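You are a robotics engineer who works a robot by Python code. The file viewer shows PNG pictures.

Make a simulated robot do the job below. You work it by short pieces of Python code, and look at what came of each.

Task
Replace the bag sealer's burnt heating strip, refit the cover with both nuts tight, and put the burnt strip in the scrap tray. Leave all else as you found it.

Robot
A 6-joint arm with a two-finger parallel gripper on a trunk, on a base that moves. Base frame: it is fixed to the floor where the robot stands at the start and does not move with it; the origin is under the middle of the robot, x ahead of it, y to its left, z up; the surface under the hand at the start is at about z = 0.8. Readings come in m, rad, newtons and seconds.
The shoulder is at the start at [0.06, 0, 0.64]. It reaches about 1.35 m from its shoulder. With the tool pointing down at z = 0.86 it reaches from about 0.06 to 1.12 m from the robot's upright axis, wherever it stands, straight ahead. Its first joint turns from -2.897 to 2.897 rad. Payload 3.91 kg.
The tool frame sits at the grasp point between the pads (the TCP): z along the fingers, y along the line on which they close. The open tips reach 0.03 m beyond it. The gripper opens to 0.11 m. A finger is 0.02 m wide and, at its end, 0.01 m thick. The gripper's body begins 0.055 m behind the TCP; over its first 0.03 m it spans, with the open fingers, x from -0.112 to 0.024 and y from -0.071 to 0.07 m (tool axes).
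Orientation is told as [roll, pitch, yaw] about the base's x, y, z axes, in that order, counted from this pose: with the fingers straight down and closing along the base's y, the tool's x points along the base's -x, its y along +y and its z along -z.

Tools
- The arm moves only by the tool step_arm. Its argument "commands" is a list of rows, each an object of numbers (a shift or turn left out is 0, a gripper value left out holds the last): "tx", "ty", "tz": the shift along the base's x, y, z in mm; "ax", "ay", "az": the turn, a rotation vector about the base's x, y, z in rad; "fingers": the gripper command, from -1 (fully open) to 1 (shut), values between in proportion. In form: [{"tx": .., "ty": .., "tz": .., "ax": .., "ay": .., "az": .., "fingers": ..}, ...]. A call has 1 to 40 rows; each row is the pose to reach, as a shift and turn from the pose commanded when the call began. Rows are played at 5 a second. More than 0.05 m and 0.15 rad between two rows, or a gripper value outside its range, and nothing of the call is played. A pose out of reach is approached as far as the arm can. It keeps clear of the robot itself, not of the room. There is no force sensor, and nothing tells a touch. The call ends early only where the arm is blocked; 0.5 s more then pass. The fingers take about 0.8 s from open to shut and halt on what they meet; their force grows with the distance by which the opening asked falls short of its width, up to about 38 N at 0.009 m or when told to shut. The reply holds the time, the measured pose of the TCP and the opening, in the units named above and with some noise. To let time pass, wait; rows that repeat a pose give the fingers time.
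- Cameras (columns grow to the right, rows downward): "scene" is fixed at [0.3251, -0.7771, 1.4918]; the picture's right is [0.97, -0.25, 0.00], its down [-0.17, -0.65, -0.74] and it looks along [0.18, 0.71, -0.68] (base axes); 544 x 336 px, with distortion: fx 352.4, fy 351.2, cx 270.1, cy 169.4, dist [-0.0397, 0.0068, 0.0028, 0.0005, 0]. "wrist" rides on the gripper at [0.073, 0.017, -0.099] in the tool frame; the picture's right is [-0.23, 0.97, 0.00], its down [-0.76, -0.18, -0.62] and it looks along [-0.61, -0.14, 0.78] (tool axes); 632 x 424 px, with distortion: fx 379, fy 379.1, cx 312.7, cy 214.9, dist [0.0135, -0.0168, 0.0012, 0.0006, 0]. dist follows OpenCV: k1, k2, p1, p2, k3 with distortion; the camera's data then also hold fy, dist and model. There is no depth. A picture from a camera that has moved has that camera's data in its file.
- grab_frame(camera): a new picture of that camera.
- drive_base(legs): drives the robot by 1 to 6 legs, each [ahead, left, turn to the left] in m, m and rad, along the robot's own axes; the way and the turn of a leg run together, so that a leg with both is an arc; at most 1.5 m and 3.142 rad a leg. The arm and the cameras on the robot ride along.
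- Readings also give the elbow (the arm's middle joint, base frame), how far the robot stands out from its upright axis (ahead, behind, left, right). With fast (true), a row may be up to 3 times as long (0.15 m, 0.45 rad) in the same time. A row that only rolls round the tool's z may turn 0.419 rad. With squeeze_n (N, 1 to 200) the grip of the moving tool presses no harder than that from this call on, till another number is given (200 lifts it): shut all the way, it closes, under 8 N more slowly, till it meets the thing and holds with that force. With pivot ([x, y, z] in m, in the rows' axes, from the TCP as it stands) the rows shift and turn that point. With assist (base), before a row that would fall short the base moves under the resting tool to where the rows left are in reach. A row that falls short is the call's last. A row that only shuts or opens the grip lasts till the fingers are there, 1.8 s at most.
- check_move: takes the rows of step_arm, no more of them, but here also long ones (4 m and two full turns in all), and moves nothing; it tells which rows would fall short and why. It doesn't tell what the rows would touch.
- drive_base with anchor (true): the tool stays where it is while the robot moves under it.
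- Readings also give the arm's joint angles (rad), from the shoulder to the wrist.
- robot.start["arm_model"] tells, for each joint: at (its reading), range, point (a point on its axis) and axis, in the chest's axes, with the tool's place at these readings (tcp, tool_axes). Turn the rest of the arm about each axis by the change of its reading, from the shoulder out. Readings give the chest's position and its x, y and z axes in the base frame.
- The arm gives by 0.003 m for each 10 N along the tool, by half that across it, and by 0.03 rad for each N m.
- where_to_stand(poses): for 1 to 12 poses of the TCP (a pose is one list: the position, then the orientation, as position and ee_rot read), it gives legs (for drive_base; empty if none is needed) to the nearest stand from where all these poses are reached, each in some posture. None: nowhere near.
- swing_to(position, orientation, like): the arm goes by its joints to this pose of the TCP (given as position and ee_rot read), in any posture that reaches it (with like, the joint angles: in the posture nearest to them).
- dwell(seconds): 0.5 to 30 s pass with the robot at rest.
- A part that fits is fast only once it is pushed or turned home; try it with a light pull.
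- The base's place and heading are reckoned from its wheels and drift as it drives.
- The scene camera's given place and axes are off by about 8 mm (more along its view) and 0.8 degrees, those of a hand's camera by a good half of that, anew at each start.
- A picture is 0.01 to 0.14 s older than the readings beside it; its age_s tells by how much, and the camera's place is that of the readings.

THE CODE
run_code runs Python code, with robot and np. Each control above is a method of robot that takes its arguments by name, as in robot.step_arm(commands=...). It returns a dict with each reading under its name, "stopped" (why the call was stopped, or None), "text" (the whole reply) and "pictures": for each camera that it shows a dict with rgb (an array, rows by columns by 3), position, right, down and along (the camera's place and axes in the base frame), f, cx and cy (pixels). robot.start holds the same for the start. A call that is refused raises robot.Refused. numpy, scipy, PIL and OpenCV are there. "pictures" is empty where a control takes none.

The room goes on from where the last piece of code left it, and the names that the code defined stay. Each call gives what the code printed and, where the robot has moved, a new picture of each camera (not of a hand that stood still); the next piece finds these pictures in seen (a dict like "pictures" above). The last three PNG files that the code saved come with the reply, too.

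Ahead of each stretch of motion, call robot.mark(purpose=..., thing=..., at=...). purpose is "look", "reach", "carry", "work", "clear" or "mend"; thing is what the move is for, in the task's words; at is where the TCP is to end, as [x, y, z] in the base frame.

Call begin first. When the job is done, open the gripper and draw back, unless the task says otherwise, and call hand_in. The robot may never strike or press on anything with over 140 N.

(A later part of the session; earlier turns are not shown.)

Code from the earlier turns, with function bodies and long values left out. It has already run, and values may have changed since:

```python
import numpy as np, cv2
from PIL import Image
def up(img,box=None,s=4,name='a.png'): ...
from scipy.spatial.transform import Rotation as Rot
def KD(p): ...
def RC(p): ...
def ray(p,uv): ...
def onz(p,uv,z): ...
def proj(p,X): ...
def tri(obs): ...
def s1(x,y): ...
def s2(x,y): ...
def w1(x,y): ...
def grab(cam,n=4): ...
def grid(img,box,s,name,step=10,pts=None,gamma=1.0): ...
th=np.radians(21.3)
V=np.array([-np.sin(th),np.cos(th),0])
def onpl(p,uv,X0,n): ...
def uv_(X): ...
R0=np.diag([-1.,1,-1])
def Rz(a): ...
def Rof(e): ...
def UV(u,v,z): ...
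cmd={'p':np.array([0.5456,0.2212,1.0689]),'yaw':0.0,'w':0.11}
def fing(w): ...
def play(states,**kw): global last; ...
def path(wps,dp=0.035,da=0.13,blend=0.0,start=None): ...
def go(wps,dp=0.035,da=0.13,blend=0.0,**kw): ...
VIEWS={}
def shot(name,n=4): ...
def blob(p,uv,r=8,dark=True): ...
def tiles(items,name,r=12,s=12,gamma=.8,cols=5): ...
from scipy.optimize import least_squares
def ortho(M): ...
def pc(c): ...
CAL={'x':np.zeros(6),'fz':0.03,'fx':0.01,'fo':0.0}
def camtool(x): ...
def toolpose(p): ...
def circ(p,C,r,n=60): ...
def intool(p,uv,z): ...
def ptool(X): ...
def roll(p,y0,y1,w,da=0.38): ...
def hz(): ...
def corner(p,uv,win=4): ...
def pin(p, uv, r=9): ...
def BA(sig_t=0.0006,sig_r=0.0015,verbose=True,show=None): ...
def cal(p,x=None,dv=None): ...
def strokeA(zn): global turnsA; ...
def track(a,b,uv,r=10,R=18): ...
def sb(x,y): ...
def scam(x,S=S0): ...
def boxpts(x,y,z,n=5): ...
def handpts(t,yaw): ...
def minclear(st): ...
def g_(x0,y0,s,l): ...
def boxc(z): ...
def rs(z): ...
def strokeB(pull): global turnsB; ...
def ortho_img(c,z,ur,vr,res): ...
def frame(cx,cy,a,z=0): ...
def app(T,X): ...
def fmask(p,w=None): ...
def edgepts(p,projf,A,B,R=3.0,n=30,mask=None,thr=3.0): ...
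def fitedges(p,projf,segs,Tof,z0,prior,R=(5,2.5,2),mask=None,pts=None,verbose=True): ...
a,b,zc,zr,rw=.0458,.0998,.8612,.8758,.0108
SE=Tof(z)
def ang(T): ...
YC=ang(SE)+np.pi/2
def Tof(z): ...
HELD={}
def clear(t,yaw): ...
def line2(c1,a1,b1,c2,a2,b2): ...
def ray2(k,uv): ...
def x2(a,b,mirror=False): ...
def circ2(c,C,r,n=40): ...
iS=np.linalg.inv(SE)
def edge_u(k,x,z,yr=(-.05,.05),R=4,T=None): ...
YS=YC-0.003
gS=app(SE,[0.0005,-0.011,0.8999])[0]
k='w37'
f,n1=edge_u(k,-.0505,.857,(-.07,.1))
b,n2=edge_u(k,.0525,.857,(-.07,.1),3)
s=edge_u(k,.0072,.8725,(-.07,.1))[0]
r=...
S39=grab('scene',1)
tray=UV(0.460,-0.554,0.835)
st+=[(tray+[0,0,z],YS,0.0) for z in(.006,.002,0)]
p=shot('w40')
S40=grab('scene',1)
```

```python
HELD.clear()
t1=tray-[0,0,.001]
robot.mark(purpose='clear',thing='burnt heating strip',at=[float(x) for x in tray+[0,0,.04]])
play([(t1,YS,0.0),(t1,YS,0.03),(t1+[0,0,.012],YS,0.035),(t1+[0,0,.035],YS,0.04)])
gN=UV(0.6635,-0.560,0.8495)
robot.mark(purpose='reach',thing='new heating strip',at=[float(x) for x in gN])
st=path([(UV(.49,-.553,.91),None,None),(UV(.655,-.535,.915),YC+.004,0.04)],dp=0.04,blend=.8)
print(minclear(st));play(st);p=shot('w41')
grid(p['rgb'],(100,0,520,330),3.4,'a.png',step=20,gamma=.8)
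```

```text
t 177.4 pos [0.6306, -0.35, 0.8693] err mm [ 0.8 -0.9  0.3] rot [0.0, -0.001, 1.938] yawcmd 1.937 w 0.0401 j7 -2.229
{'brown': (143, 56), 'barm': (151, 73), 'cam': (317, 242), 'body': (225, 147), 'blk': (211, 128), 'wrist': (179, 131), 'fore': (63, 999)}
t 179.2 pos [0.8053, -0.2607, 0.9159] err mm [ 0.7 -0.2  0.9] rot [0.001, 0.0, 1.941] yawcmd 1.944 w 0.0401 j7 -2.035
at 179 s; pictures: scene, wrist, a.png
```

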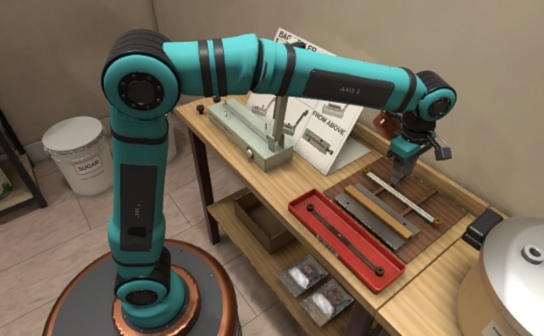

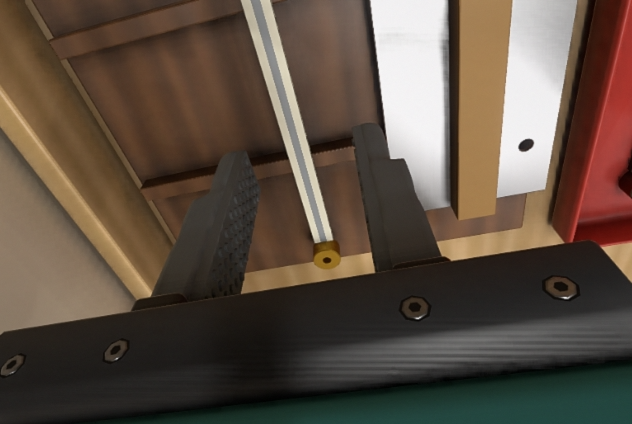

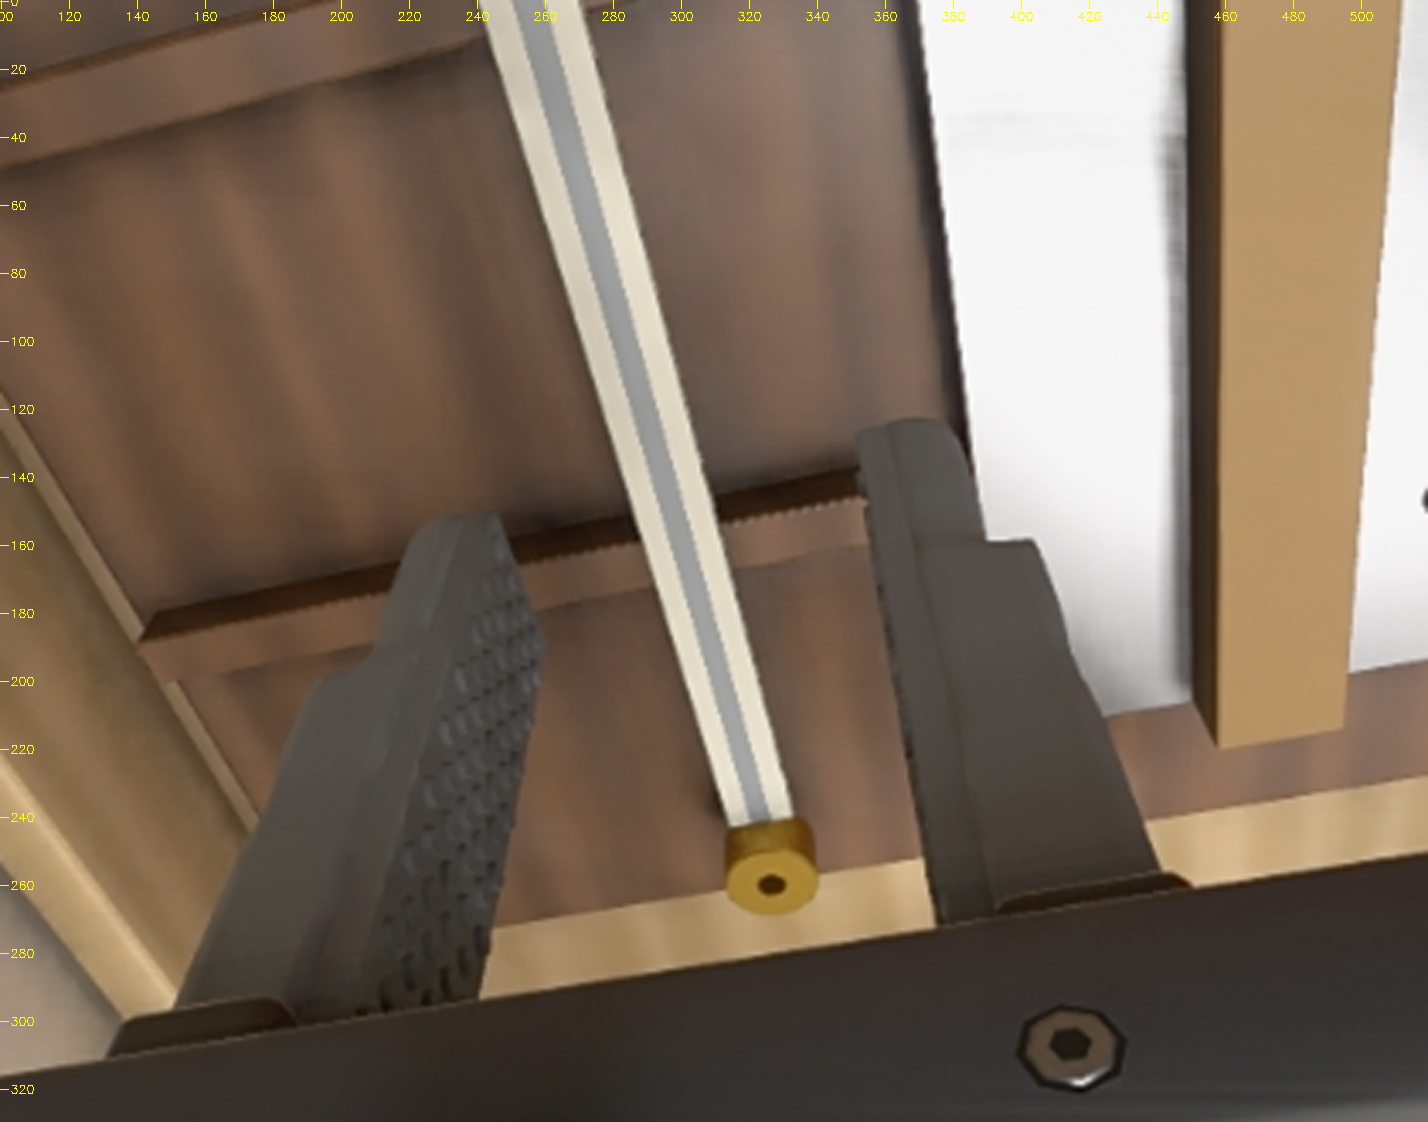

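```python
def segfit(views,model,z0,prior,R=(5,2.5,2),sig=(.0007,.002),verbose=True,ptobs={},use={}):
    """model(z)->(segs dict of world A,B ; pts dict). Per-view pose corrections included."""
    n=len(z0);z=np.r_[z0,np.zeros(6*len(views))];TP=[toolpose(VIEWS[k]) for k in views];Rc,Pc=camtool(CAL['x']);MK=[fmask(VIEWS[k]) if 'mask' not in VIEWS[k] else VIEWS[k]['mask'] for k in views]
    def pose(z,i):
        d=z[n+6*i:n+6*i+6];return TP[i][0]+d[:3],Rot.from_rotvec(d[3:]).as_matrix()@TP[i][1]
    def pf(z,i):
        t,Rt=pose(z,i);return lambda X:pc(((np.atleast_2d(X)-t)@Rt-Pc)@Rc.T)
    for r_ in R:
        segs,_=model(z[:n]);E=[]
        for i,k in enumerate(views):
            e=[]
            for nm,(A,B) in segs.items():
                if k in use and not any(nm.startswith(u) for u in use[k]):continue
                e+=[(nm,t,q,nn) for t,q,nn in edgepts(VIEWS[k],pf(z,i),A,B,r_,30 if np.linalg.norm(A-B)>.06 else 10,MK[i])]
            E.append(e)
        def res(z,rep=False):
            segs,pts=model(z[:n]);o=[]
            for i,k in enumerate(views):
                f=pf(z,i);e=E[i];d=np.zeros(0)
                if e:
                    X=np.array([segs[a][0]+t*(segs[a][1]-segs[a][0]) for a,t,_,_ in e]);d=((f(X)-np.array([x[2] for x in e]))*np.array([x[3] for x in e])).sum(1);o+=list(d/1.0)
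                pe={a:(f(pts[a])[0]-uv) for a,uv in ptobs.get(k,{}).items()}
                for v in pe.values():o+=list(v/.25)
                dv=z[n+6*i:n+6*i+6];o+=list(dv[:3]/sig[0])+list(dv[3:]/sig[1])
                if rep:print(k,{a:(sum(x[0]==a for x in e),round(float(np.median([y for x,y in zip(e,d) if x[0]==a])),2)) for a in segs if any(x[0]==a for x in e)},{a:np.round(v,2).tolist() for a,v in pe.items()},np.round(dv*1000,1))
            return np.r_[o,(z[:n]-z0)/prior]
        s=least_squares(res,z,x_scale=1e-3,loss='soft_l1',f_scale=.8);z=s.x
    if verbose:res(z,True)
    return z[:n],{k:pose(z,i) for i,k in enumerate(views)},{k:np.array([x[2] for x in E[i]]) for i,k in enumerate(views)}
p=VIEWS['w41'];c=cal(p)
eA=blob(p,(326.6,259.8),7);hA=blob(p,(526.3,145.3),11);print(eA,hA,uv_(onz(c,eA,.831)),uv_(onz(c,hA,.8205)))
a,b=.046,.0998
COV0={k:(np.array(A)-[0,0,.8597],np.array(B)-[0,0,.8597]) for k,(A,B) in {'pf':((-a,-b,zc),(-a,b,zc)),'pb':((a,-b,zc),(a,b,zc)),'Af':((-a,b,zc),(-.018,b,zc)),'Ab':((a,b,zc),(.018,b,zc)),
 'rf':((-rw,-b,zr),(-rw,b,zr)),'rb':((rw,-b,zr),(rw,b,zr)),'rA':((-rw,b,zr),(rw,b,zr))}.items()}
def rack(z):
    zr_,su,sv,sa,cu,cv,ca,ra,v1n,v1f,v2n,v2f,hw=z
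    TS=frame(*UV(su,sv,0)[:2],th+sa,zr_);TC=frame(*UV(cu,cv,0)[:2],th+ca,zr_);TR=frame(*UV(.66,-.545,0)[:2],th+ra,zr_)
    sg={'c'+k:tuple(app(TC,[A,B])) for k,(A,B) in COV0.items()}
    sg['sb']=tuple(app(TS,[(hw,-.1,.003),(hw,.1,.003)]));sg['sf']=tuple(app(TS,[(-hw,-.1,.003),(-hw,.1,.003)]))
    for nm,v in[('r1n',v1n),('r1f',v1f),('r2n',v2n),('r2f',v2f)]:
        sg[nm+'a']=tuple(app(TR,[(.02,v,0),(.10,v,0)]));sg[nm+'b']=tuple(app(TR,[(-.033,v,0),(-.012,v,0)]))
    return sg,{'eA':app(TS,(0,.115,.012)),'hA':app(TC,(-.0309,.0652,.0015)),'hB':app(TC,(.0309,-.0652,.0015))}
PO={'w31':{'eA':blob(VIEWS['w31'],(147.5,295),5)},'w41':{'eA':eA,'hA':hA},'w34':{'hB':(214.8,9.8)}}
USE={k:['s','r'] for k in['w31','w32','w33']}
z0=np.array([.819,.6635,-.549,0,.570,-.546,-.002,0,-.05,-.038,.040,.052,.006])
pr=np.array([.002,.005,.005,.02,.005,.005,.02,.02,.005,.005,.005,.005,.0002])
zR,poses,QQ=segfit(['w31','w32','w33','w34','w41'],rack,z0,pr,ptobs=PO,use=USE,R=(4,2.5,2));print(zR)
grid(p['rgb'],(0,0,632,330),2.4,'a.png',step=20,gamma=.8,pts=QQ['w41'])
```

```text
[326.5271 259.8496] [525.6411 144.7182] [ 0.6669 -0.4277  0.831 ] [ 0.5394 -0.4811  0.8205]
w31 {'sb': (23, -0.03), 'sf': (26, 0.03), 'r1nb': (10, 0.37), 'r1fa': (1, -0.4), 'r1fb': (10, -0.45), 'r2na': (26, -0.01), 'r2nb': (10, 0.02), 'r2fa': (29, 0.04), 'r2fb': (10, 0.14)} {'eA': [-0.01, 0.03]} [-0.   0.3  0.2  0.7 -0.1  0.2]
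w32 {'sb': (21, 0.04), 'sf': (21, -0.02), 'r1na': (5, -0.27), 'r1nb': (10, -0.08), 'r1fa': (9, 0.43), 'r1fb': (10, -0.15), 'r2na': (30, -0.05), 'r2fa': (29, 0.0)} {} [ 0.4 -0.1  0.6  0.6 -0.5 -0.6]
w33 {'sb': (18, 0.02), 'sf': (19, -0.01), 'r1nb': (10, -0.57), 'r1fa': (4, 0.95), 'r1fb': (10, 1.11), 'r2na': (30, -0.04), 'r2fa': (28, -0.01)} {} [-0.5  0.2 -0.1  0.7 -0.  -0.2]
w34 {'cpf': (11, -0.3), 'cpb': (18, -0.07), 'cAb': (10, 0.09), 'crf': (15, 1.74), 'crb': (25, 0.14), 'crA': (10, 0.32), 'sb': (19, 0.04), 'sf': (16, 0.01), 'r1na': (18, 0.16), 'r1nb': (10, 0.27), 'r1fa': (22, -0.12), 'r1fb': (10, -0.36), 'r2na': (30, -0.0), 'r2fa': (28, -0.0)} {'hB': [0.19, -0.08]} [ 0.2 -0.  -0.  -0.2 -0.4 -0.2]
w41 {'cpf': (16, -0.05), 'cpb': (8, 0.17), 'cAf': (10, -0.21), 'crf': (17, -0.11), 'crb': (18, -0.13), 'crA': (10, 0.2), 'sb': (22, -0.05), 'sf': (21, 0.11), 'r1fa': (30, 0.07), 'r2na': (17, -0.01), 'r2nb': (5, 0.45), 'r2fa': (8, 0.18), 'r2fb': (5, -0.23)} {'eA': [0.16, -0.06], 'hA': [-0.18, 0.14]} [-0.1 -0.6 -0.6 -0.3  3.3  1.7]
[ 0.8184  0.6656 -0.5431 -0.0035  0.5694 -0.5466 -0.0004 -0.0042 -0.0499 -0.038   0.0416  0.0509  0.0064]
at 179 s; pictures: a.png
```

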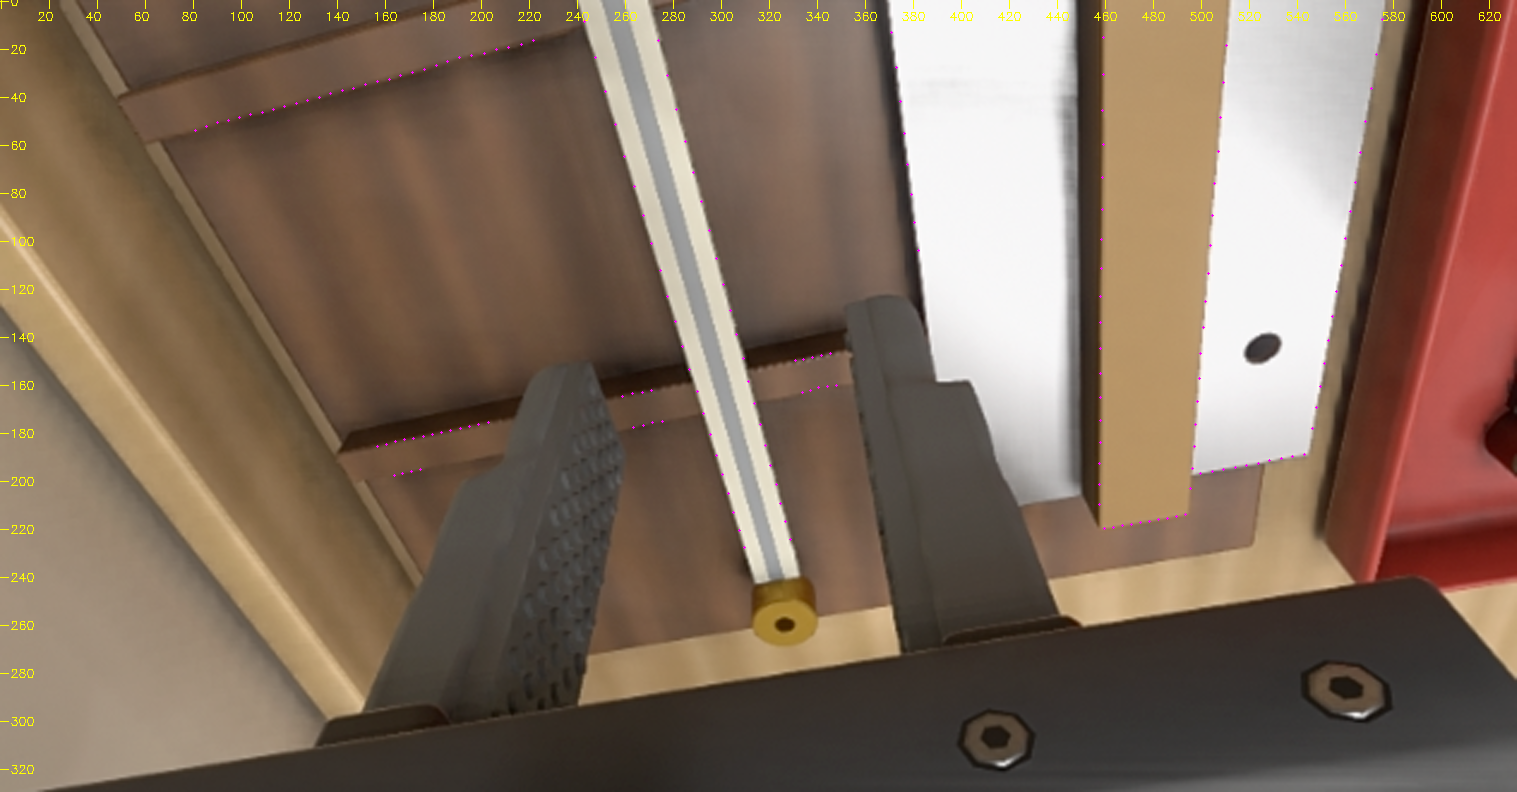

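```python
TS=frame(*UV(zR[1],zR[2],0)[:2],th+zR[3],zR[0]);YN=ang(TS)+np.pi/2
OFFR=np.array([-0.0005,0.001,0])
gN=app(TS,[0,-0.0115,0.0306])[0]+OFFR
play(path([(gN+[0,0,.03],YN,0.028),(gN+[0,0,.007],YN,0.024)],dp=0.022,blend=.5));p=shot('w42')
zR,poses,QQ=segfit(['w31','w32','w33','w34','w41','w42'],rack,zR,pr,ptobs=PO,use=USE,R=(4,2.5,2));print(zR)
TS=frame(*UV(zR[1],zR[2],0)[:2],th+zR[3],zR[0])
def rel(T,pose): 
    t,Rt=pose;return app(np.linalg.inv(T),t)[0],Rot.from_matrix(T[:3,:3].T@Rt@(Rz(np.pi/2)@R0).T).as_rotvec()
print(rel(TS,poses['w42']))
grid(p['rgb'],(0,0,632,330),2.4,'a.png',step=20,gamma=.8,pts=QQ['w42'])
```

```text
t 180.6 pos [0.8214, -0.2752, 0.855] err mm [ 0.4 -1.3 -1. ] rot [0.002, 0.0, 1.943] yawcmd 1.939 w 0.0247 j7 -2.053
w31 {'sb': (23, -0.03), 'sf': (26, 0.02), 'r1nb': (10, 0.4), 'r1fa': (1, -0.48), 'r1fb': (10, -0.5), 'r2na': (26, -0.01), 'r2nb': (10, 0.05), 'r2fa': (29, 0.0), 'r2fb': (10, 0.16)} {'eA': [-0.02, 0.03]} [-0.1  0.3  0.1  0.8 -0.1  0.3]
w32 {'sb': (21, 0.04), 'sf': (21, -0.03), 'r1na': (5, -0.27), 'r1nb': (10, -0.03), 'r1fa': (9, 0.33), 'r1fb': (10, -0.19), 'r2na': (30, -0.05), 'r2fa': (29, 0.01)} {} [ 0.4 -0.2  0.5  0.7 -0.6 -0.5]
w33 {'sb': (18, 0.02), 'sf': (19, -0.02), 'r1nb': (10, -0.52), 'r1fa': (4, 0.83), 'r1fb': (10, 1.12), 'r2na': (30, -0.04), 'r2fa': (28, -0.02)} {} [-0.5  0.2 -0.1  0.7 -0.  -0.1]
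w34 {'cpf': (11, -0.32), 'cpb': (18, -0.13), 'cAb': (10, 0.05), 'crf': (15, 1.79), 'crb': (25, 0.16), 'crA': (10, 0.33), 'sb': (19, 0.07), 'sf': (16, 0.03), 'r1na': (18, 0.17), 'r1nb': (10, 0.38), 'r1fa': (22, -0.2), 'r1fb': (10, -0.34), 'r2na': (30, -0.0), 'r2fa': (28, -0.02)} {'hB': [0.33, -0.09]} [ 0.1  0.  -0.1 -0.1 -0.8 -0.4]
w41 {'cpf': (16, -0.07), 'cpb': (8, 0.1), 'cAf': (10, -0.24), 'crf': (17, -0.08), 'crb': (18, -0.11), 'crA': (10, 0.22), 'sb': (22, -0.03), 'sf': (21, 0.11), 'r1fa': (30, 0.01), 'r2na': (16, 0.01), 'r2nb': (5, 0.55), 'r2fa': (8, 0.2), 'r2fb': (5, -0.16)} {'eA': [0.17, -0.05], 'hA': [-0.2, 0.16]} [-0.1 -0.5 -0.6 -0.6  3.1  1.6]
w42 {'cpf': (2, -0.29), 'cpb': (18, 0.12), 'crf': (13, 0.08), 'crb': (15, -0.13), 'sb': (20, -0.0), 'sf': (12, -0.1), 'r1na': (30, -0.11), 'r1nb': (10, 0.15), 'r1fa': (27, 0.45), 'r1fb': (10, -0.77), 'r2na': (7, -0.19), 'r2fa': (5, -0.1)} {} [ 0.1  0.1  0.1  2.3  0.9 -0.2]
[ 0.8182  0.6656 -0.543  -0.0035  0.5693 -0.5465 -0.0013 -0.0036 -0.0499 -0.038   0.0416  0.051   0.0064]
(array([-0.0005, -0.0119,  0.0374]), array([0.0029, 0.002 , 0.0043]))
at 181 s; pictures: scene, wrist, a.png
```

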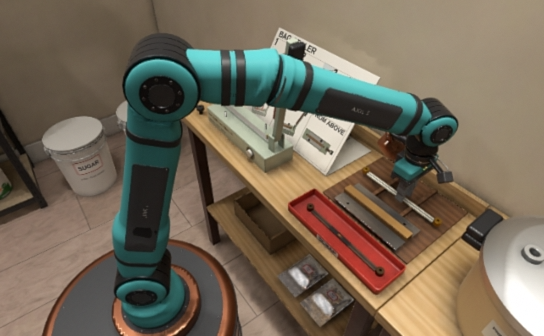

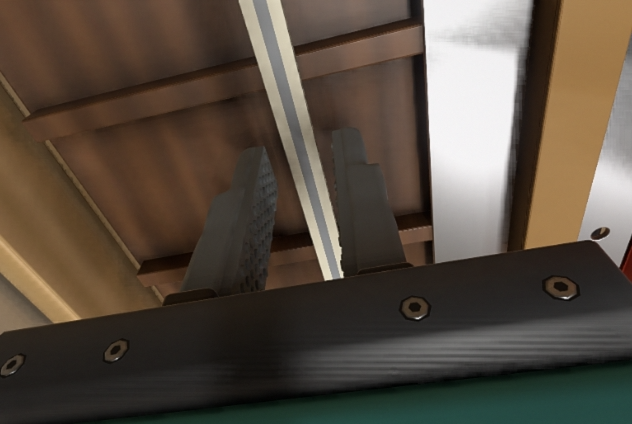

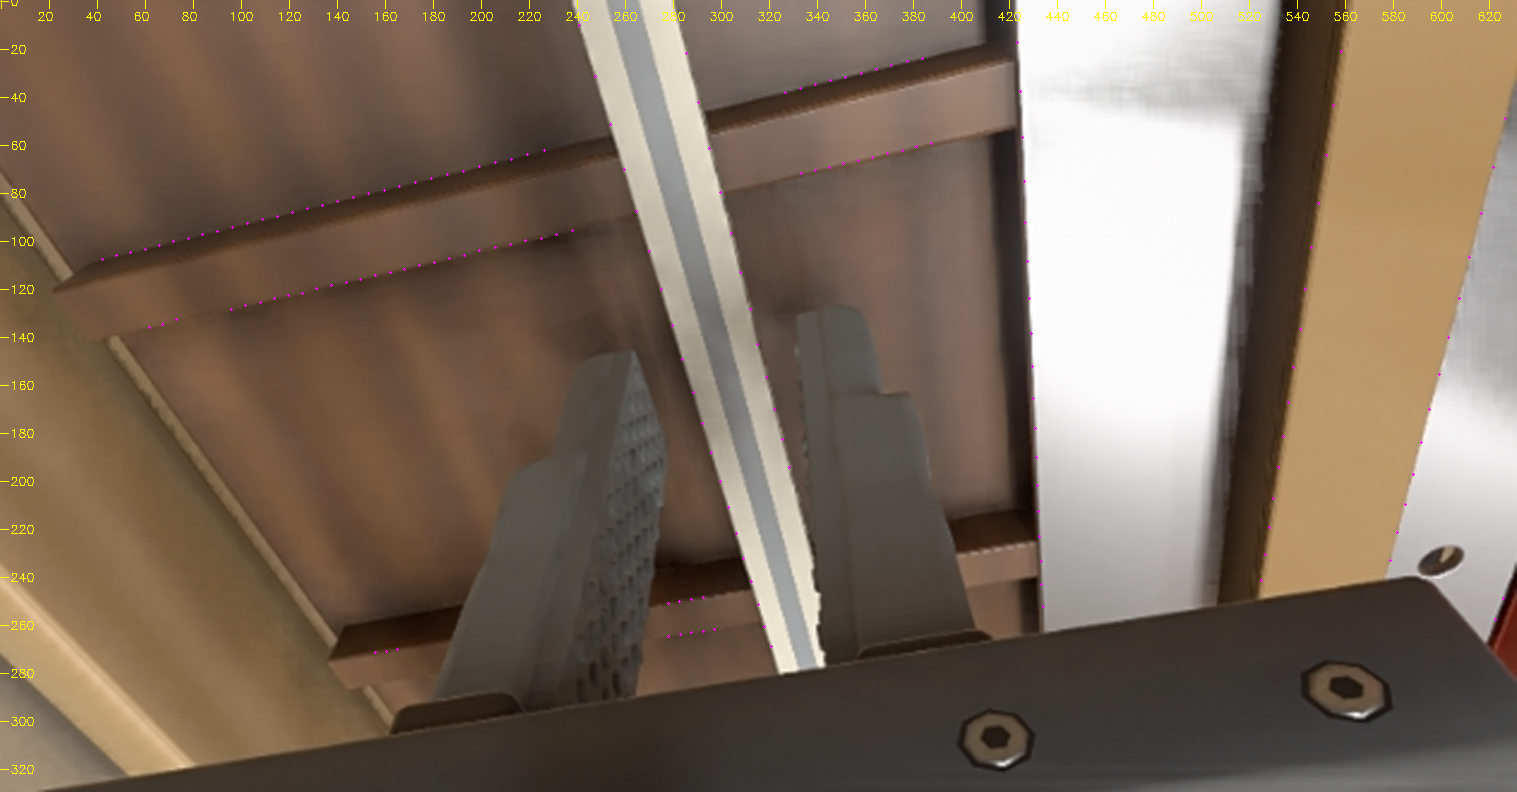

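```python
def rack2(z):
    sg,pt=rack(z);return {k:v for k,v in sg.items() if not k.startswith('r1n')},pt
PO['w42']={'hA':(600,232.8)}
VIEWS['w34']['mask']=fmask(VIEWS['w34']);USE['w34']=['s','r','cp','cA','crb','crA']
zR,poses,QQ=segfit(['w31','w32','w33','w34','w41','w42'],rack2,zR,pr,ptobs=PO,use=USE,R=(3,2),verbose=False);print(zR)
TS=frame(*UV(zR[1],zR[2],0)[:2],th+zR[3],zR[0]);t_,r_=rel(TS,poses['w42']);print(t_,r_)
gN=cmd['p']+TS[:3,:3]@(np.array([0,-.0115,.0305])-t_);YN=cmd['yaw']-r_[2]*.7
play([(gN+[0,0,.003],YN,0.02),(gN,YN,0.018),(gN,YN,0.018)]);p=shot('w43');PO['w43']={}
zR,poses,QQ=segfit(['w31','w32','w33','w34','w41','w42','w43'],rack2,zR,pr,ptobs=PO,use=USE,R=(3,2),verbose=False);print(zR)
TS=frame(*UV(zR[1],zR[2],0)[:2],th+zR[3],zR[0]);t_,r_=rel(TS,poses['w43']);print(t_,r_)
if abs(t_[2]-.0305)<.0005 and abs(t_[0])<.001:
    play([(gN,YN,0.0)],squeeze_n=25);p=shot('w44')
grid(p['rgb'],(0,0,632,330),2.4,'a.png',step=20,gamma=.8)
```

```text
[ 0.8181  0.6658 -0.5427 -0.0037  0.5695 -0.5463 -0.0014 -0.0027 -0.0499 -0.0379  0.0419  0.0512  0.0064]
[-0.0005 -0.0121  0.0375] [0.004  0.0015 0.0037]
t 181.4 pos [0.8226, -0.2743, 0.8496] err mm [ 1.3 -1.1  0.7] rot [-0.007, 0.003, 1.936] yawcmd 1.936 w 0.0179 j7 -2.042
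[ 0.8181  0.666  -0.5427 -0.0034  0.5696 -0.5463 -0.0017 -0.0018 -0.0499 -0.0379  0.0418  0.0512  0.0065]
[-0.0001 -0.0118  0.0306] [-0.0014 -0.0059 -0.0052]
t 182.2 pos [0.8224, -0.2744, 0.8496] err mm [ 1.1 -1.2  0.7] rot [-0.005, 0.001, 1.936] yawcmd 1.936 w 0.0122 j7 -2.044
at 182 s; pictures: scene, wrist, a.png
```

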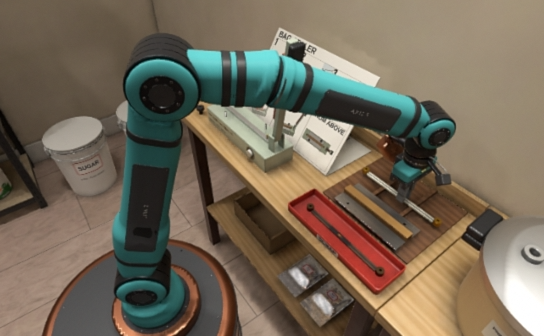

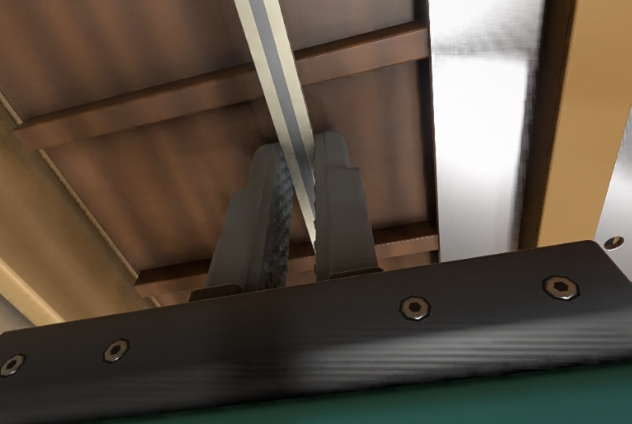

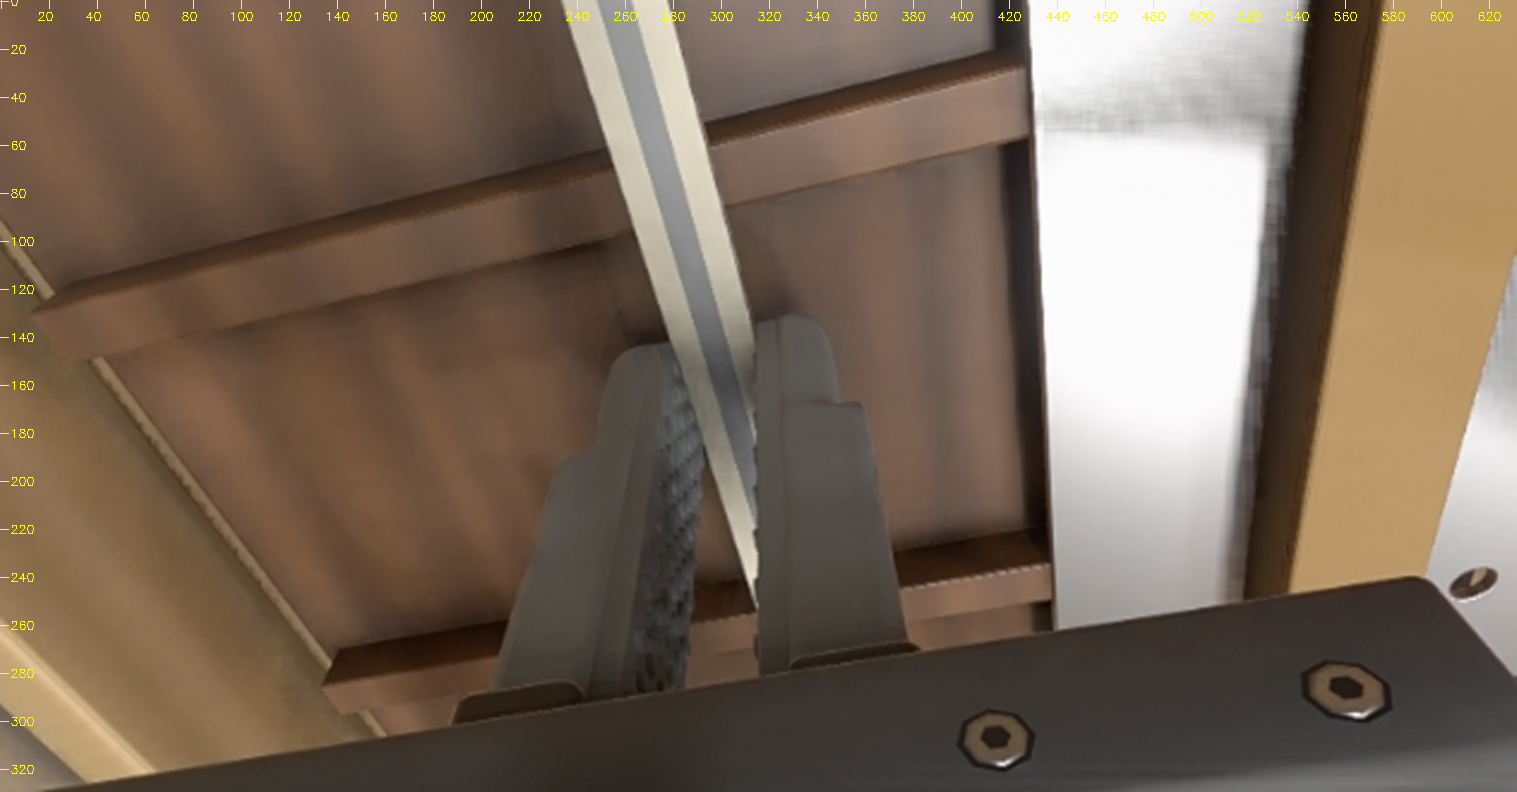

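```python
PO['w43']={};PO['w44']={'hA':(613.8,242.3)};USE['w44']=['r','c']
zR,poses,QQ=segfit(['w31','w32','w33','w34','w41','w42','w43','w44'],rack2,zR,pr,ptobs=PO,use=USE,R=(3,2),verbose=False);print(zR)
TS=frame(*UV(zR[1],zR[2],0)[:2],th+zR[3],zR[0]);inN=rel(TS,poses['w44']);print(inN, rel(TS,poses['w43']))
HELD['strip']=boxpts((-.135,.113),(-.009,.009),(.018,.031),15)
robot.mark(purpose='carry',thing='new heating strip',at=[float(x) for x in gS])
st=[(gN+[0,0,z],YN,0.0) for z in(.003,.010)]
st+=path([(gN+[0,0,.06],None,None),(UV(.56,-.555,.935),None,None),(UV(.365,-.47,.95),None,None),(UV(.365,-.11,.955),YS,None),(gS+[0,0,.052],None,None),(gS+[0,0,.028],None,None)],dp=0.038,blend=1.0,start=st[-1])
st+=[(gS+[0,0,z],YS,0.0) for z in(.023,.021)]
print(minclear(st));play(st);p=shot('w45');S45=grab('scene',1)
Image.fromarray(np.hstack([q['rgb'][:300,100:480] for q in[VIEWS['w39'],p]])).resize((1520,600),Image.LANCZOS).save('a.png')
grid(S45['rgb'],(195,70,305,165),10,'b.png',gamma=.8)
```

```text
[ 0.8182  0.6661 -0.5427 -0.0031  0.5697 -0.5464 -0.0016 -0.0013 -0.0499 -0.0379  0.0418  0.0512  0.0065]
(array([-0.0003, -0.0119,  0.0307]), array([-0.0017, -0.0061, -0.0052])) (array([-0.0001, -0.0117,  0.0306]), array([-0.0016, -0.006 , -0.0051]))
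{'brown': (46, 73), 'barm': (74, 91), 'cam': (51, 180), 'body': (58, 100), 'blk': (95, 137), 'wrist': (50, 135), 'strip': (15, 56), 'fore': (67, 999)}
t 188.4 pos [0.4955, 0.0984, 0.9199] err mm [-0.1 -1.1 -1. ] rot [-0.005, 0.003, 1.936] yawcmd 1.937 w 0.0122 j7 -1.251
at 188 s; pictures: scene, wrist, a.png, b.png
```

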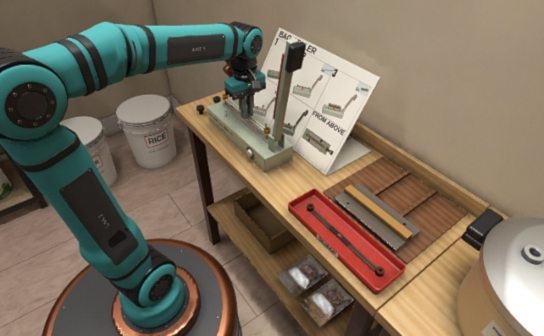

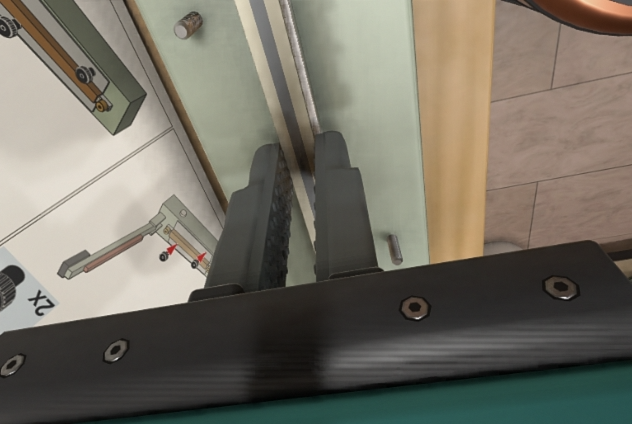

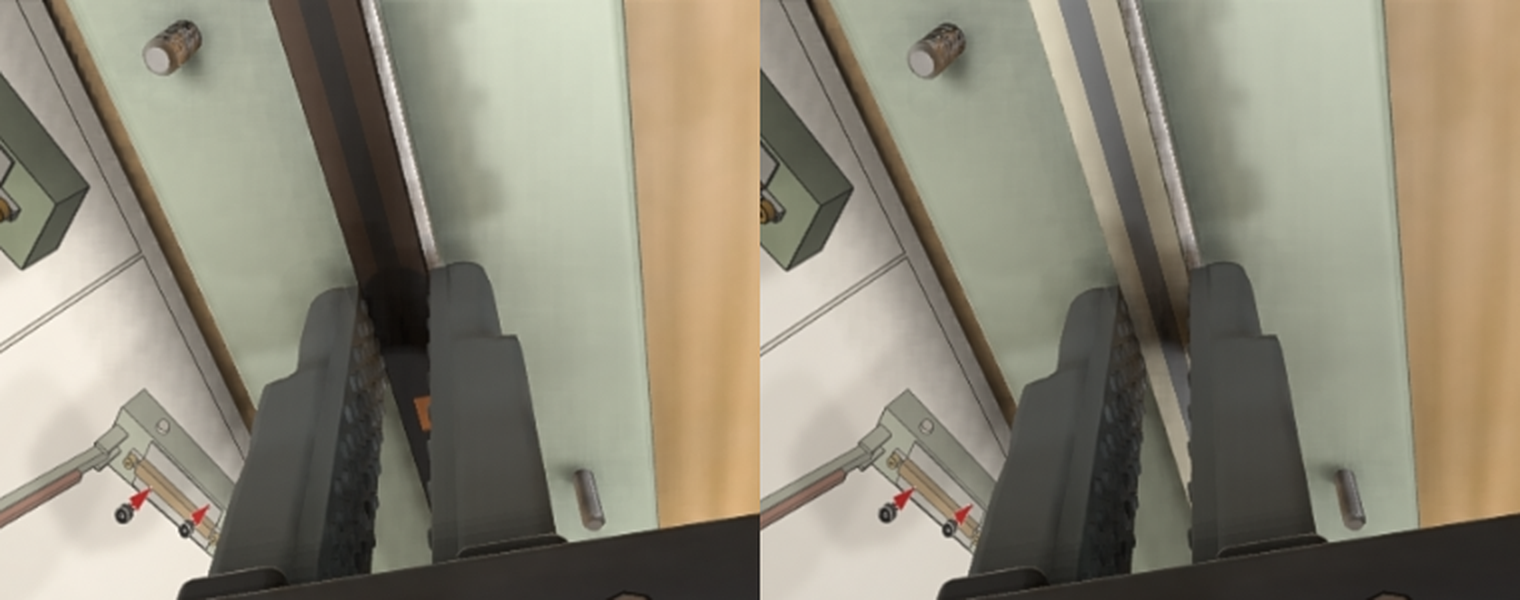

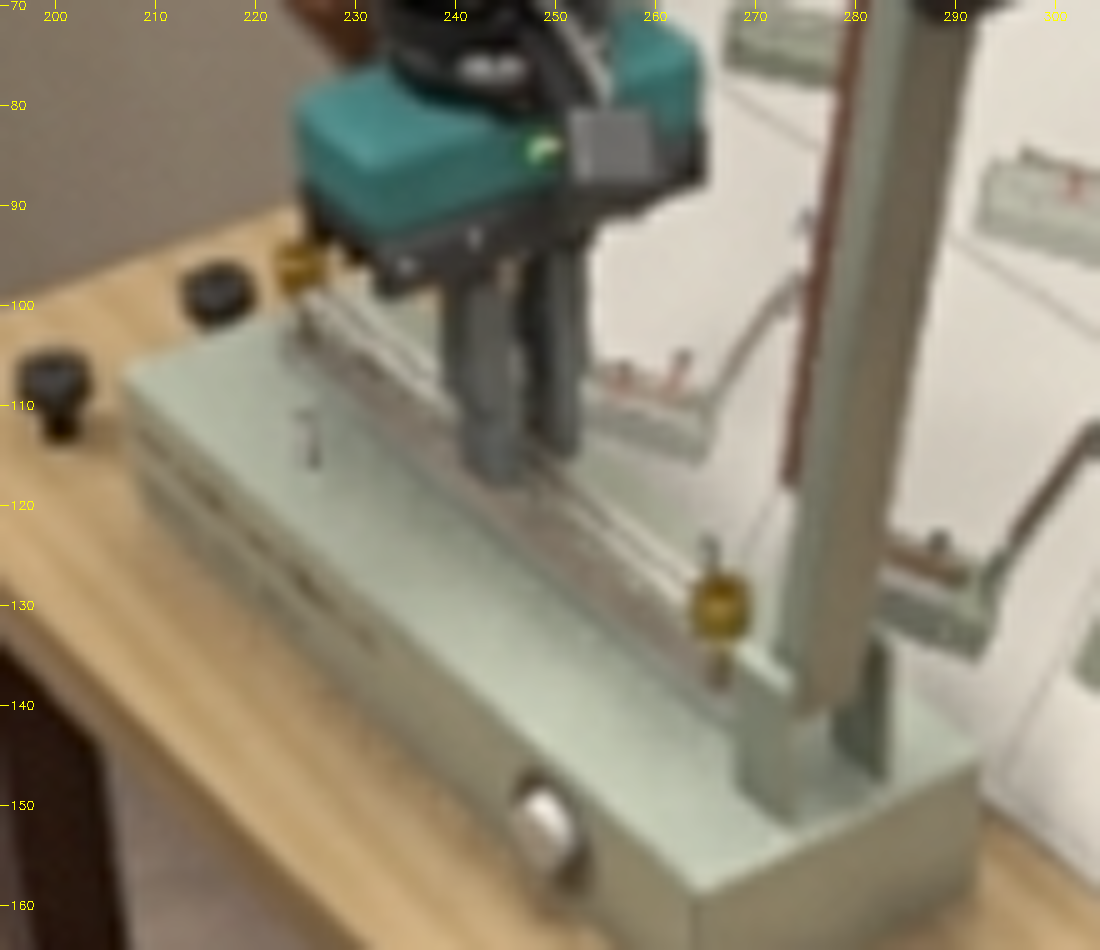

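```python
def strip_inhand(k,zt=.0275):
    p=VIEWS[k];m=fmask(p);out=[]
    for y,xr in[(-.0062,(-.04,.055)),(.0062,(.012,.055)),(-.0021,(-.02,.055)),(.0021,(.012,.055))]:
        E=edgepts(p,ptool,np.array([xr[0],y,zt]),np.array([xr[1],y,zt]),2.5,60,m,2.0)
        X=np.array([intool(p,q,zt) for t,q,n in E])
        s=least_squares(lambda w:(w[0]+w[1]*X[:,0]-X[:,1])/.00005,[y,0],loss='soft_l1');out.append((round(s.x[0]*1000,2),round(s.x[1]*1000,1),len(E)))
    return out
for k in['w37','w38','w39','w40','w44','w45']:print(k,strip_inhand(k))
F={'stB':(181,30.3),'stA':(397.5,260),'stAb':(392.5,238),'c1':(144.3,94),'c2':(111,134),'c3':(171.5,128.5),'c4':(172,195),'c5':(57,270),'c6':(181.5,213)}
for n,uv in F.items():print(n,track(VIEWS['w39'],VIEWS['w45'],uv,7,5)[0]-uv)
tiles([(VIEWS[k],uv,k) for k,uv in[('w37',(159.5,46.7)),('w38',(168.3,41)),('w39',(178.3,30.7)),('w45',(180.5,32.3)),('w28',(158.3,58.7)),('w37',(397,262)),('w38',(396,255)),('w39',(397.3,260.5)),('w45',(397.3,260.5)),('w30',(180,38))]],'a.png')
```

```text
w37 [(np.float64(-6.61), np.float64(2.1), 37), (np.float64(6.52), np.float64(5.8), 60), (np.float64(-2.35), np.float64(3.4), 44), (np.float64(1.98), np.float64(1.9), 60)]
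w38 [(np.float64(-6.62), np.float64(1.8), 37), (np.float64(6.73), np.float64(1.7), 60), (np.float64(-2.27), np.float64(0.7), 40), (np.float64(1.98), np.float64(1.2), 60)]
w39 [(np.float64(-6.59), np.float64(0.8), 37), (np.float64(6.72), np.float64(1.6), 60), (np.float64(-2.37), np.float64(2.5), 45), (np.float64(1.98), np.float64(0.5), 60)]
w40 [(np.float64(-6.57), np.float64(4.7), 37), (np.float64(6.17), np.float64(0.1), 60), (np.float64(-2.31), np.float64(1.1), 40), (np.float64(2.0), np.float64(0.3), 60)]
w44 [(np.float64(-6.42), np.float64(-3.5), 38), (np.float64(6.48), np.float64(-5.1), 60), (np.float64(-2.15), np.float64(-3.4), 59), (np.float64(2.07), np.float64(-3.4), 60)]
w45 [(np.float64(-6.34), np.float64(-1.3), 38), (np.float64(7.28), np.float64(-22.7), 58), (np.float64(-2.15), np.float64(-2.0), 59), (np.float64(2.08), np.float64(-2.0), 60)]
stB [2.2226 1.6917]
stA [ 0.4909 -0.2421]
stAb [ 0.5243 -0.062 ]
c1 [2.0723 0.7743]
c2 [2.3993 0.4495]
c3 [1.7949 0.5354]
c4 [1.7595 0.0967]
c5 [ 2.9097 -0.6594]
c6 [ 1.7588 -0.0166]
at 188 s; pictures: a.png
```

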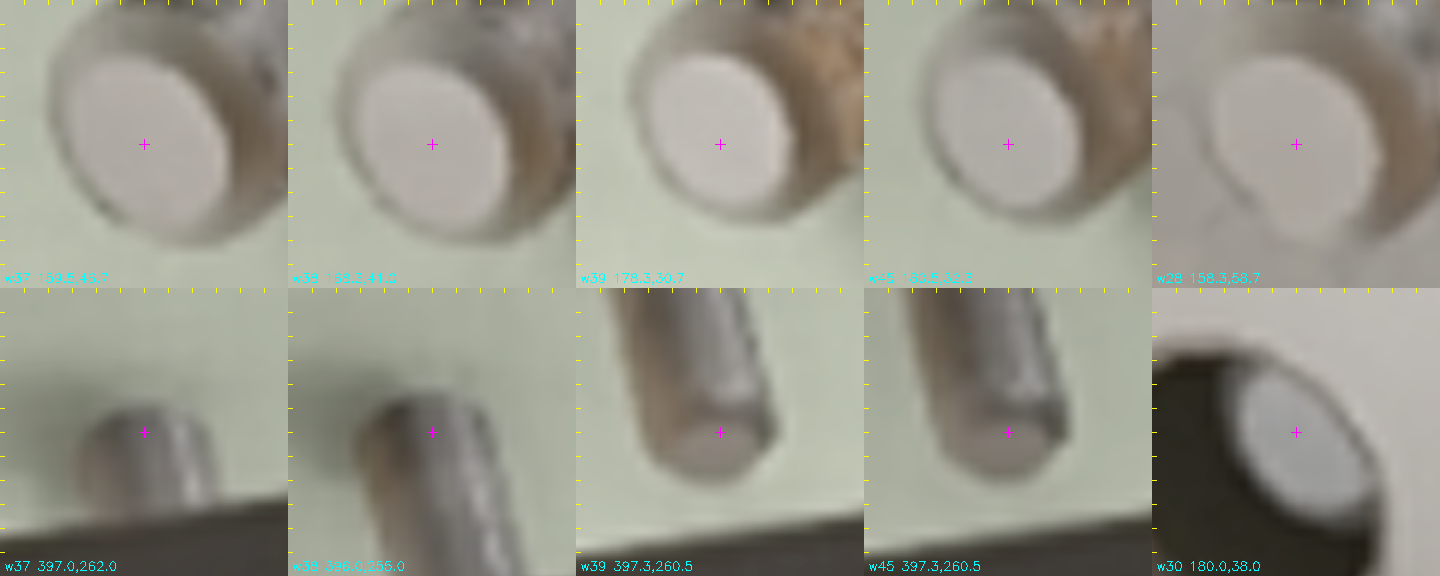

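```python
def sealer(z):
    dx,dy,da,zst,hw,sx,sy,zb=z
    T=frame(SE[0,3]+dx,SE[1,3]+dy,ang(SE)+da)
    sg={'bf':tuple(app(T,[(-hw,-.09,zb),(-hw,.12,zb)])),'bb':tuple(app(T,[(hw,-.09,zb),(hw,.12,zb)]))}
    for k,(A,B) in COV0.items():sg['c'+k]=tuple(app(T,[A+[0,0,.8597],B+[0,0,.8597]]))
    return sg,{'tB':app(T,(sx,-sy,zst)),'tA':app(T,(-sx,sy,zst)),'pA':app(T,(0,.1149,.8820)),'hB':app(T,(sx,-sy,.8612))}
POS={'w27':{'pA':pin(VIEWS['w27'],(335.7,235),7)},'w28':{'tB':(158.3,58.4),'hB':(175.2,42.8)},'w35':{'pA':pin(VIEWS['w35'],(341.3,267),6)},'w36':{},'w37':{'tB':(159.8,46.3)},'w38':{'tB':(168.2,41.2)},
 'w39':{'tB':(178.2,29.4),'tA':(397,262.3)},'w45':{'tB':(180.4,31.0),'tA':(397.5,262.1)}}
USS={k:['b'] for k in POS};USS['w27']=USS['w28']=['b','c']
zS=np.array([.0005,0,-.002,.878,.0513,.0309,.0652,.857]);prS=np.array([.002,.002,.01,.002,.0005,.0002,.0002,.0005]);zS0=zS.copy()
zS,posS,QQ=segfit(list(POS),sealer,zS0,prS,ptobs=POS,use=USS,R=(3,2),sig=(.0007,.0025));print(zS)
SE2=frame(SE[0,3]+zS[0],SE[1,3]+zS[1],ang(SE)+zS[2])
for k in POS:print(k,rel(SE2,posS[k]))
def eyelets(pose,x0,y0,sl,zb):
    t,Rt=pose;X=np.array([[x0+s*.115,y0+sl*(x0+s*.115),zb] for s in(-1,1)])
    return app(np.linalg.inv(SE2),t+X@Rt.T)
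for k in['w37','w38','w39']:print(k,eyelets(posS[k],-.0117,-.00018,.001,.0304))
print('new',eyelets(posS['w45'],-.0119,-.00003,-.002,.0307))
```

```text
w27 {'bf': (9, -0.07), 'bb': (17, -0.09), 'cpf': (9, 0.03), 'cpb': (19, -0.13), 'cAf': (4, 0.45), 'cAb': (10, 0.07), 'crf': (8, 0.03), 'crb': (20, 0.11), 'crA': (10, 0.12)} {'pA': [-0.04, 0.22]} [ 0.5  0.1 -0.2  0.  -0.1 -1. ]
w28 {'bf': (11, -0.19), 'bb': (10, 0.02), 'cpf': (9, 0.06), 'cpb': (11, -0.38), 'crf': (17, 0.11), 'crb': (18, 0.12)} {'tB': [-0.04, -0.07], 'hB': [-0.14, 0.24]} [ 0.6  0.5 -0.4  0.6  1.1 -0.2]
w35 {'bf': (10, -0.0), 'bb': (17, -0.07)} {'pA': [-0.0, 0.02]} [-0.4  0.  -0.   0.2  0.6  0. ]
w36 {'bf': (17, 0.03), 'bb': (11, -0.05)} {} [-0.2 -0.1 -0.3 -0.1  0.3  0.6]
w37 {'bf': (18, -0.05), 'bb': (13, -0.08)} {'tB': [-0.05, 0.02]} [-0.1 -0.1  0.2 -0.4  0.5  1.5]
w38 {'bf': (19, 0.02), 'bb': (13, 0.06)} {'tB': [0.08, -0.05]} [-0.5 -1.2 -0.5  0.5 -0.1  0.2]
w39 {'bf': (21, -0.05), 'bb': (12, -0.09)} {'tB': [0.02, -0.01], 'tA': [-0.22, 0.05]} [-0.2  0.1 -0.4  0.1  1.5 -1. ]
w45 {'bf': (21, -0.15), 'bb': (13, -0.15)} {'tB': [-0.06, 0.01], 'tA': [-0.36, 0.05]} [ 0.5  0.1  0.7 -0.3  1.5 -0. ]
[ 0.0004  0.0005 -0.0011  0.8787  0.051   0.031   0.0651  0.8577]
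w27 (array([-0.0022,  0.0194,  0.9752]), array([-0.0023,  0.0001,  0.0022]))
w28 (array([-0.0001, -0.0144,  0.8945]), array([0.0012, 0.0035, 0.0032]))
w35 (array([-0.0026, -0.0018,  0.9653]), array([-0.0019,  0.0018,  0.0031]))
w36 (array([-0.0008, -0.0001,  0.9092]), array([0.0037, 0.0031, 0.0036]))
w37 (array([-0.0003, -0.0121,  0.9001]), array([-0.0003, -0.0008, -0.0027]))
w38 (array([ 0.0002, -0.0123,  0.9064]), array([-0.0039,  0.0003, -0.0005]))
w39 (array([ 0.    , -0.0116,  0.9201]), array([-0.0018,  0.0011, -0.0036]))
w45 (array([ 0.    , -0.0123,  0.921 ]), array([-0.0024, -0.0024, -0.0049]))
w37 [[ 0.0004  0.1146  0.8696]
 [-0.0005 -0.1154  0.8697]]
w38 [[ 0.0005  0.1143  0.8755]
 [ 0.0002 -0.1157  0.8764]]
w39 [[ 0.0008  0.1151  0.8894]
 [-0.0003 -0.1149  0.8898]]
new [[ 0.0005  0.1145  0.89  ]
 [-0.0001 -0.1155  0.8905]]
at 188 s; pictures: none, as the robot has not moved
```

```python
gP=gS+SE2[:3,:3]@np.array([-.0002,.0005,0]);YP=YS+.002
r=play([(gP+[0,0,z],YP,0.0) for z in(.019,.017,.015,.013,.0115,.0105)]);p=shot('w46')
print(strip_inhand('w46'),cmd['p'][2]-toolpose(p)[0][2])
POS['w46']={'tB':tuple(track(VIEWS['w38'],p,(168.2,41.2),9,8)[0])};USS['w46']=['b']
zS,posS,QQ=segfit(list(POS),sealer,zS0,prS,ptobs=POS,use=USS,R=(3,2),sig=(.0007,.0025),verbose=False)
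SE2=frame(SE[0,3]+zS[0],SE[1,3]+zS[1],ang(SE)+zS[2]);print(rel(SE2,posS['w46']),eyelets(posS['w46'],-.0119,-.00003,-.002,.0307))
Image.fromarray(np.hstack([q['rgb'][:300,100:480] for q in[VIEWS['w38'],p]])).resize((1520,600),Image.LANCZOS).save('a.png')
S46=grab('scene',1);grid(S46['rgb'],(195,70,305,165),10,'b.png',gamma=.8)
```

```text
t 189.8 pos [0.4964, 0.0988, 0.9104] err mm [ 1.1 -1.1  0. ] rot [-0.002, 0.007, 1.941] yawcmd 1.939 w 0.0122 j7 -1.253
[(np.float64(-6.37), np.float64(1.1), 38), (np.float64(7.38), np.float64(-20.3), 42), (np.float64(-2.15), np.float64(0.5), 59), (np.float64(2.09), np.float64(0.3), 60)] 0.0007487570220325868
(array([-0.0002, -0.012 ,  0.9103]), array([-0.007 , -0.0019,  0.0017])) [[-0.0006  0.1147  0.8787]
 [ 0.0002 -0.1153  0.8804]]
at 190 s; pictures: scene, wrist, a.png, b.png
```

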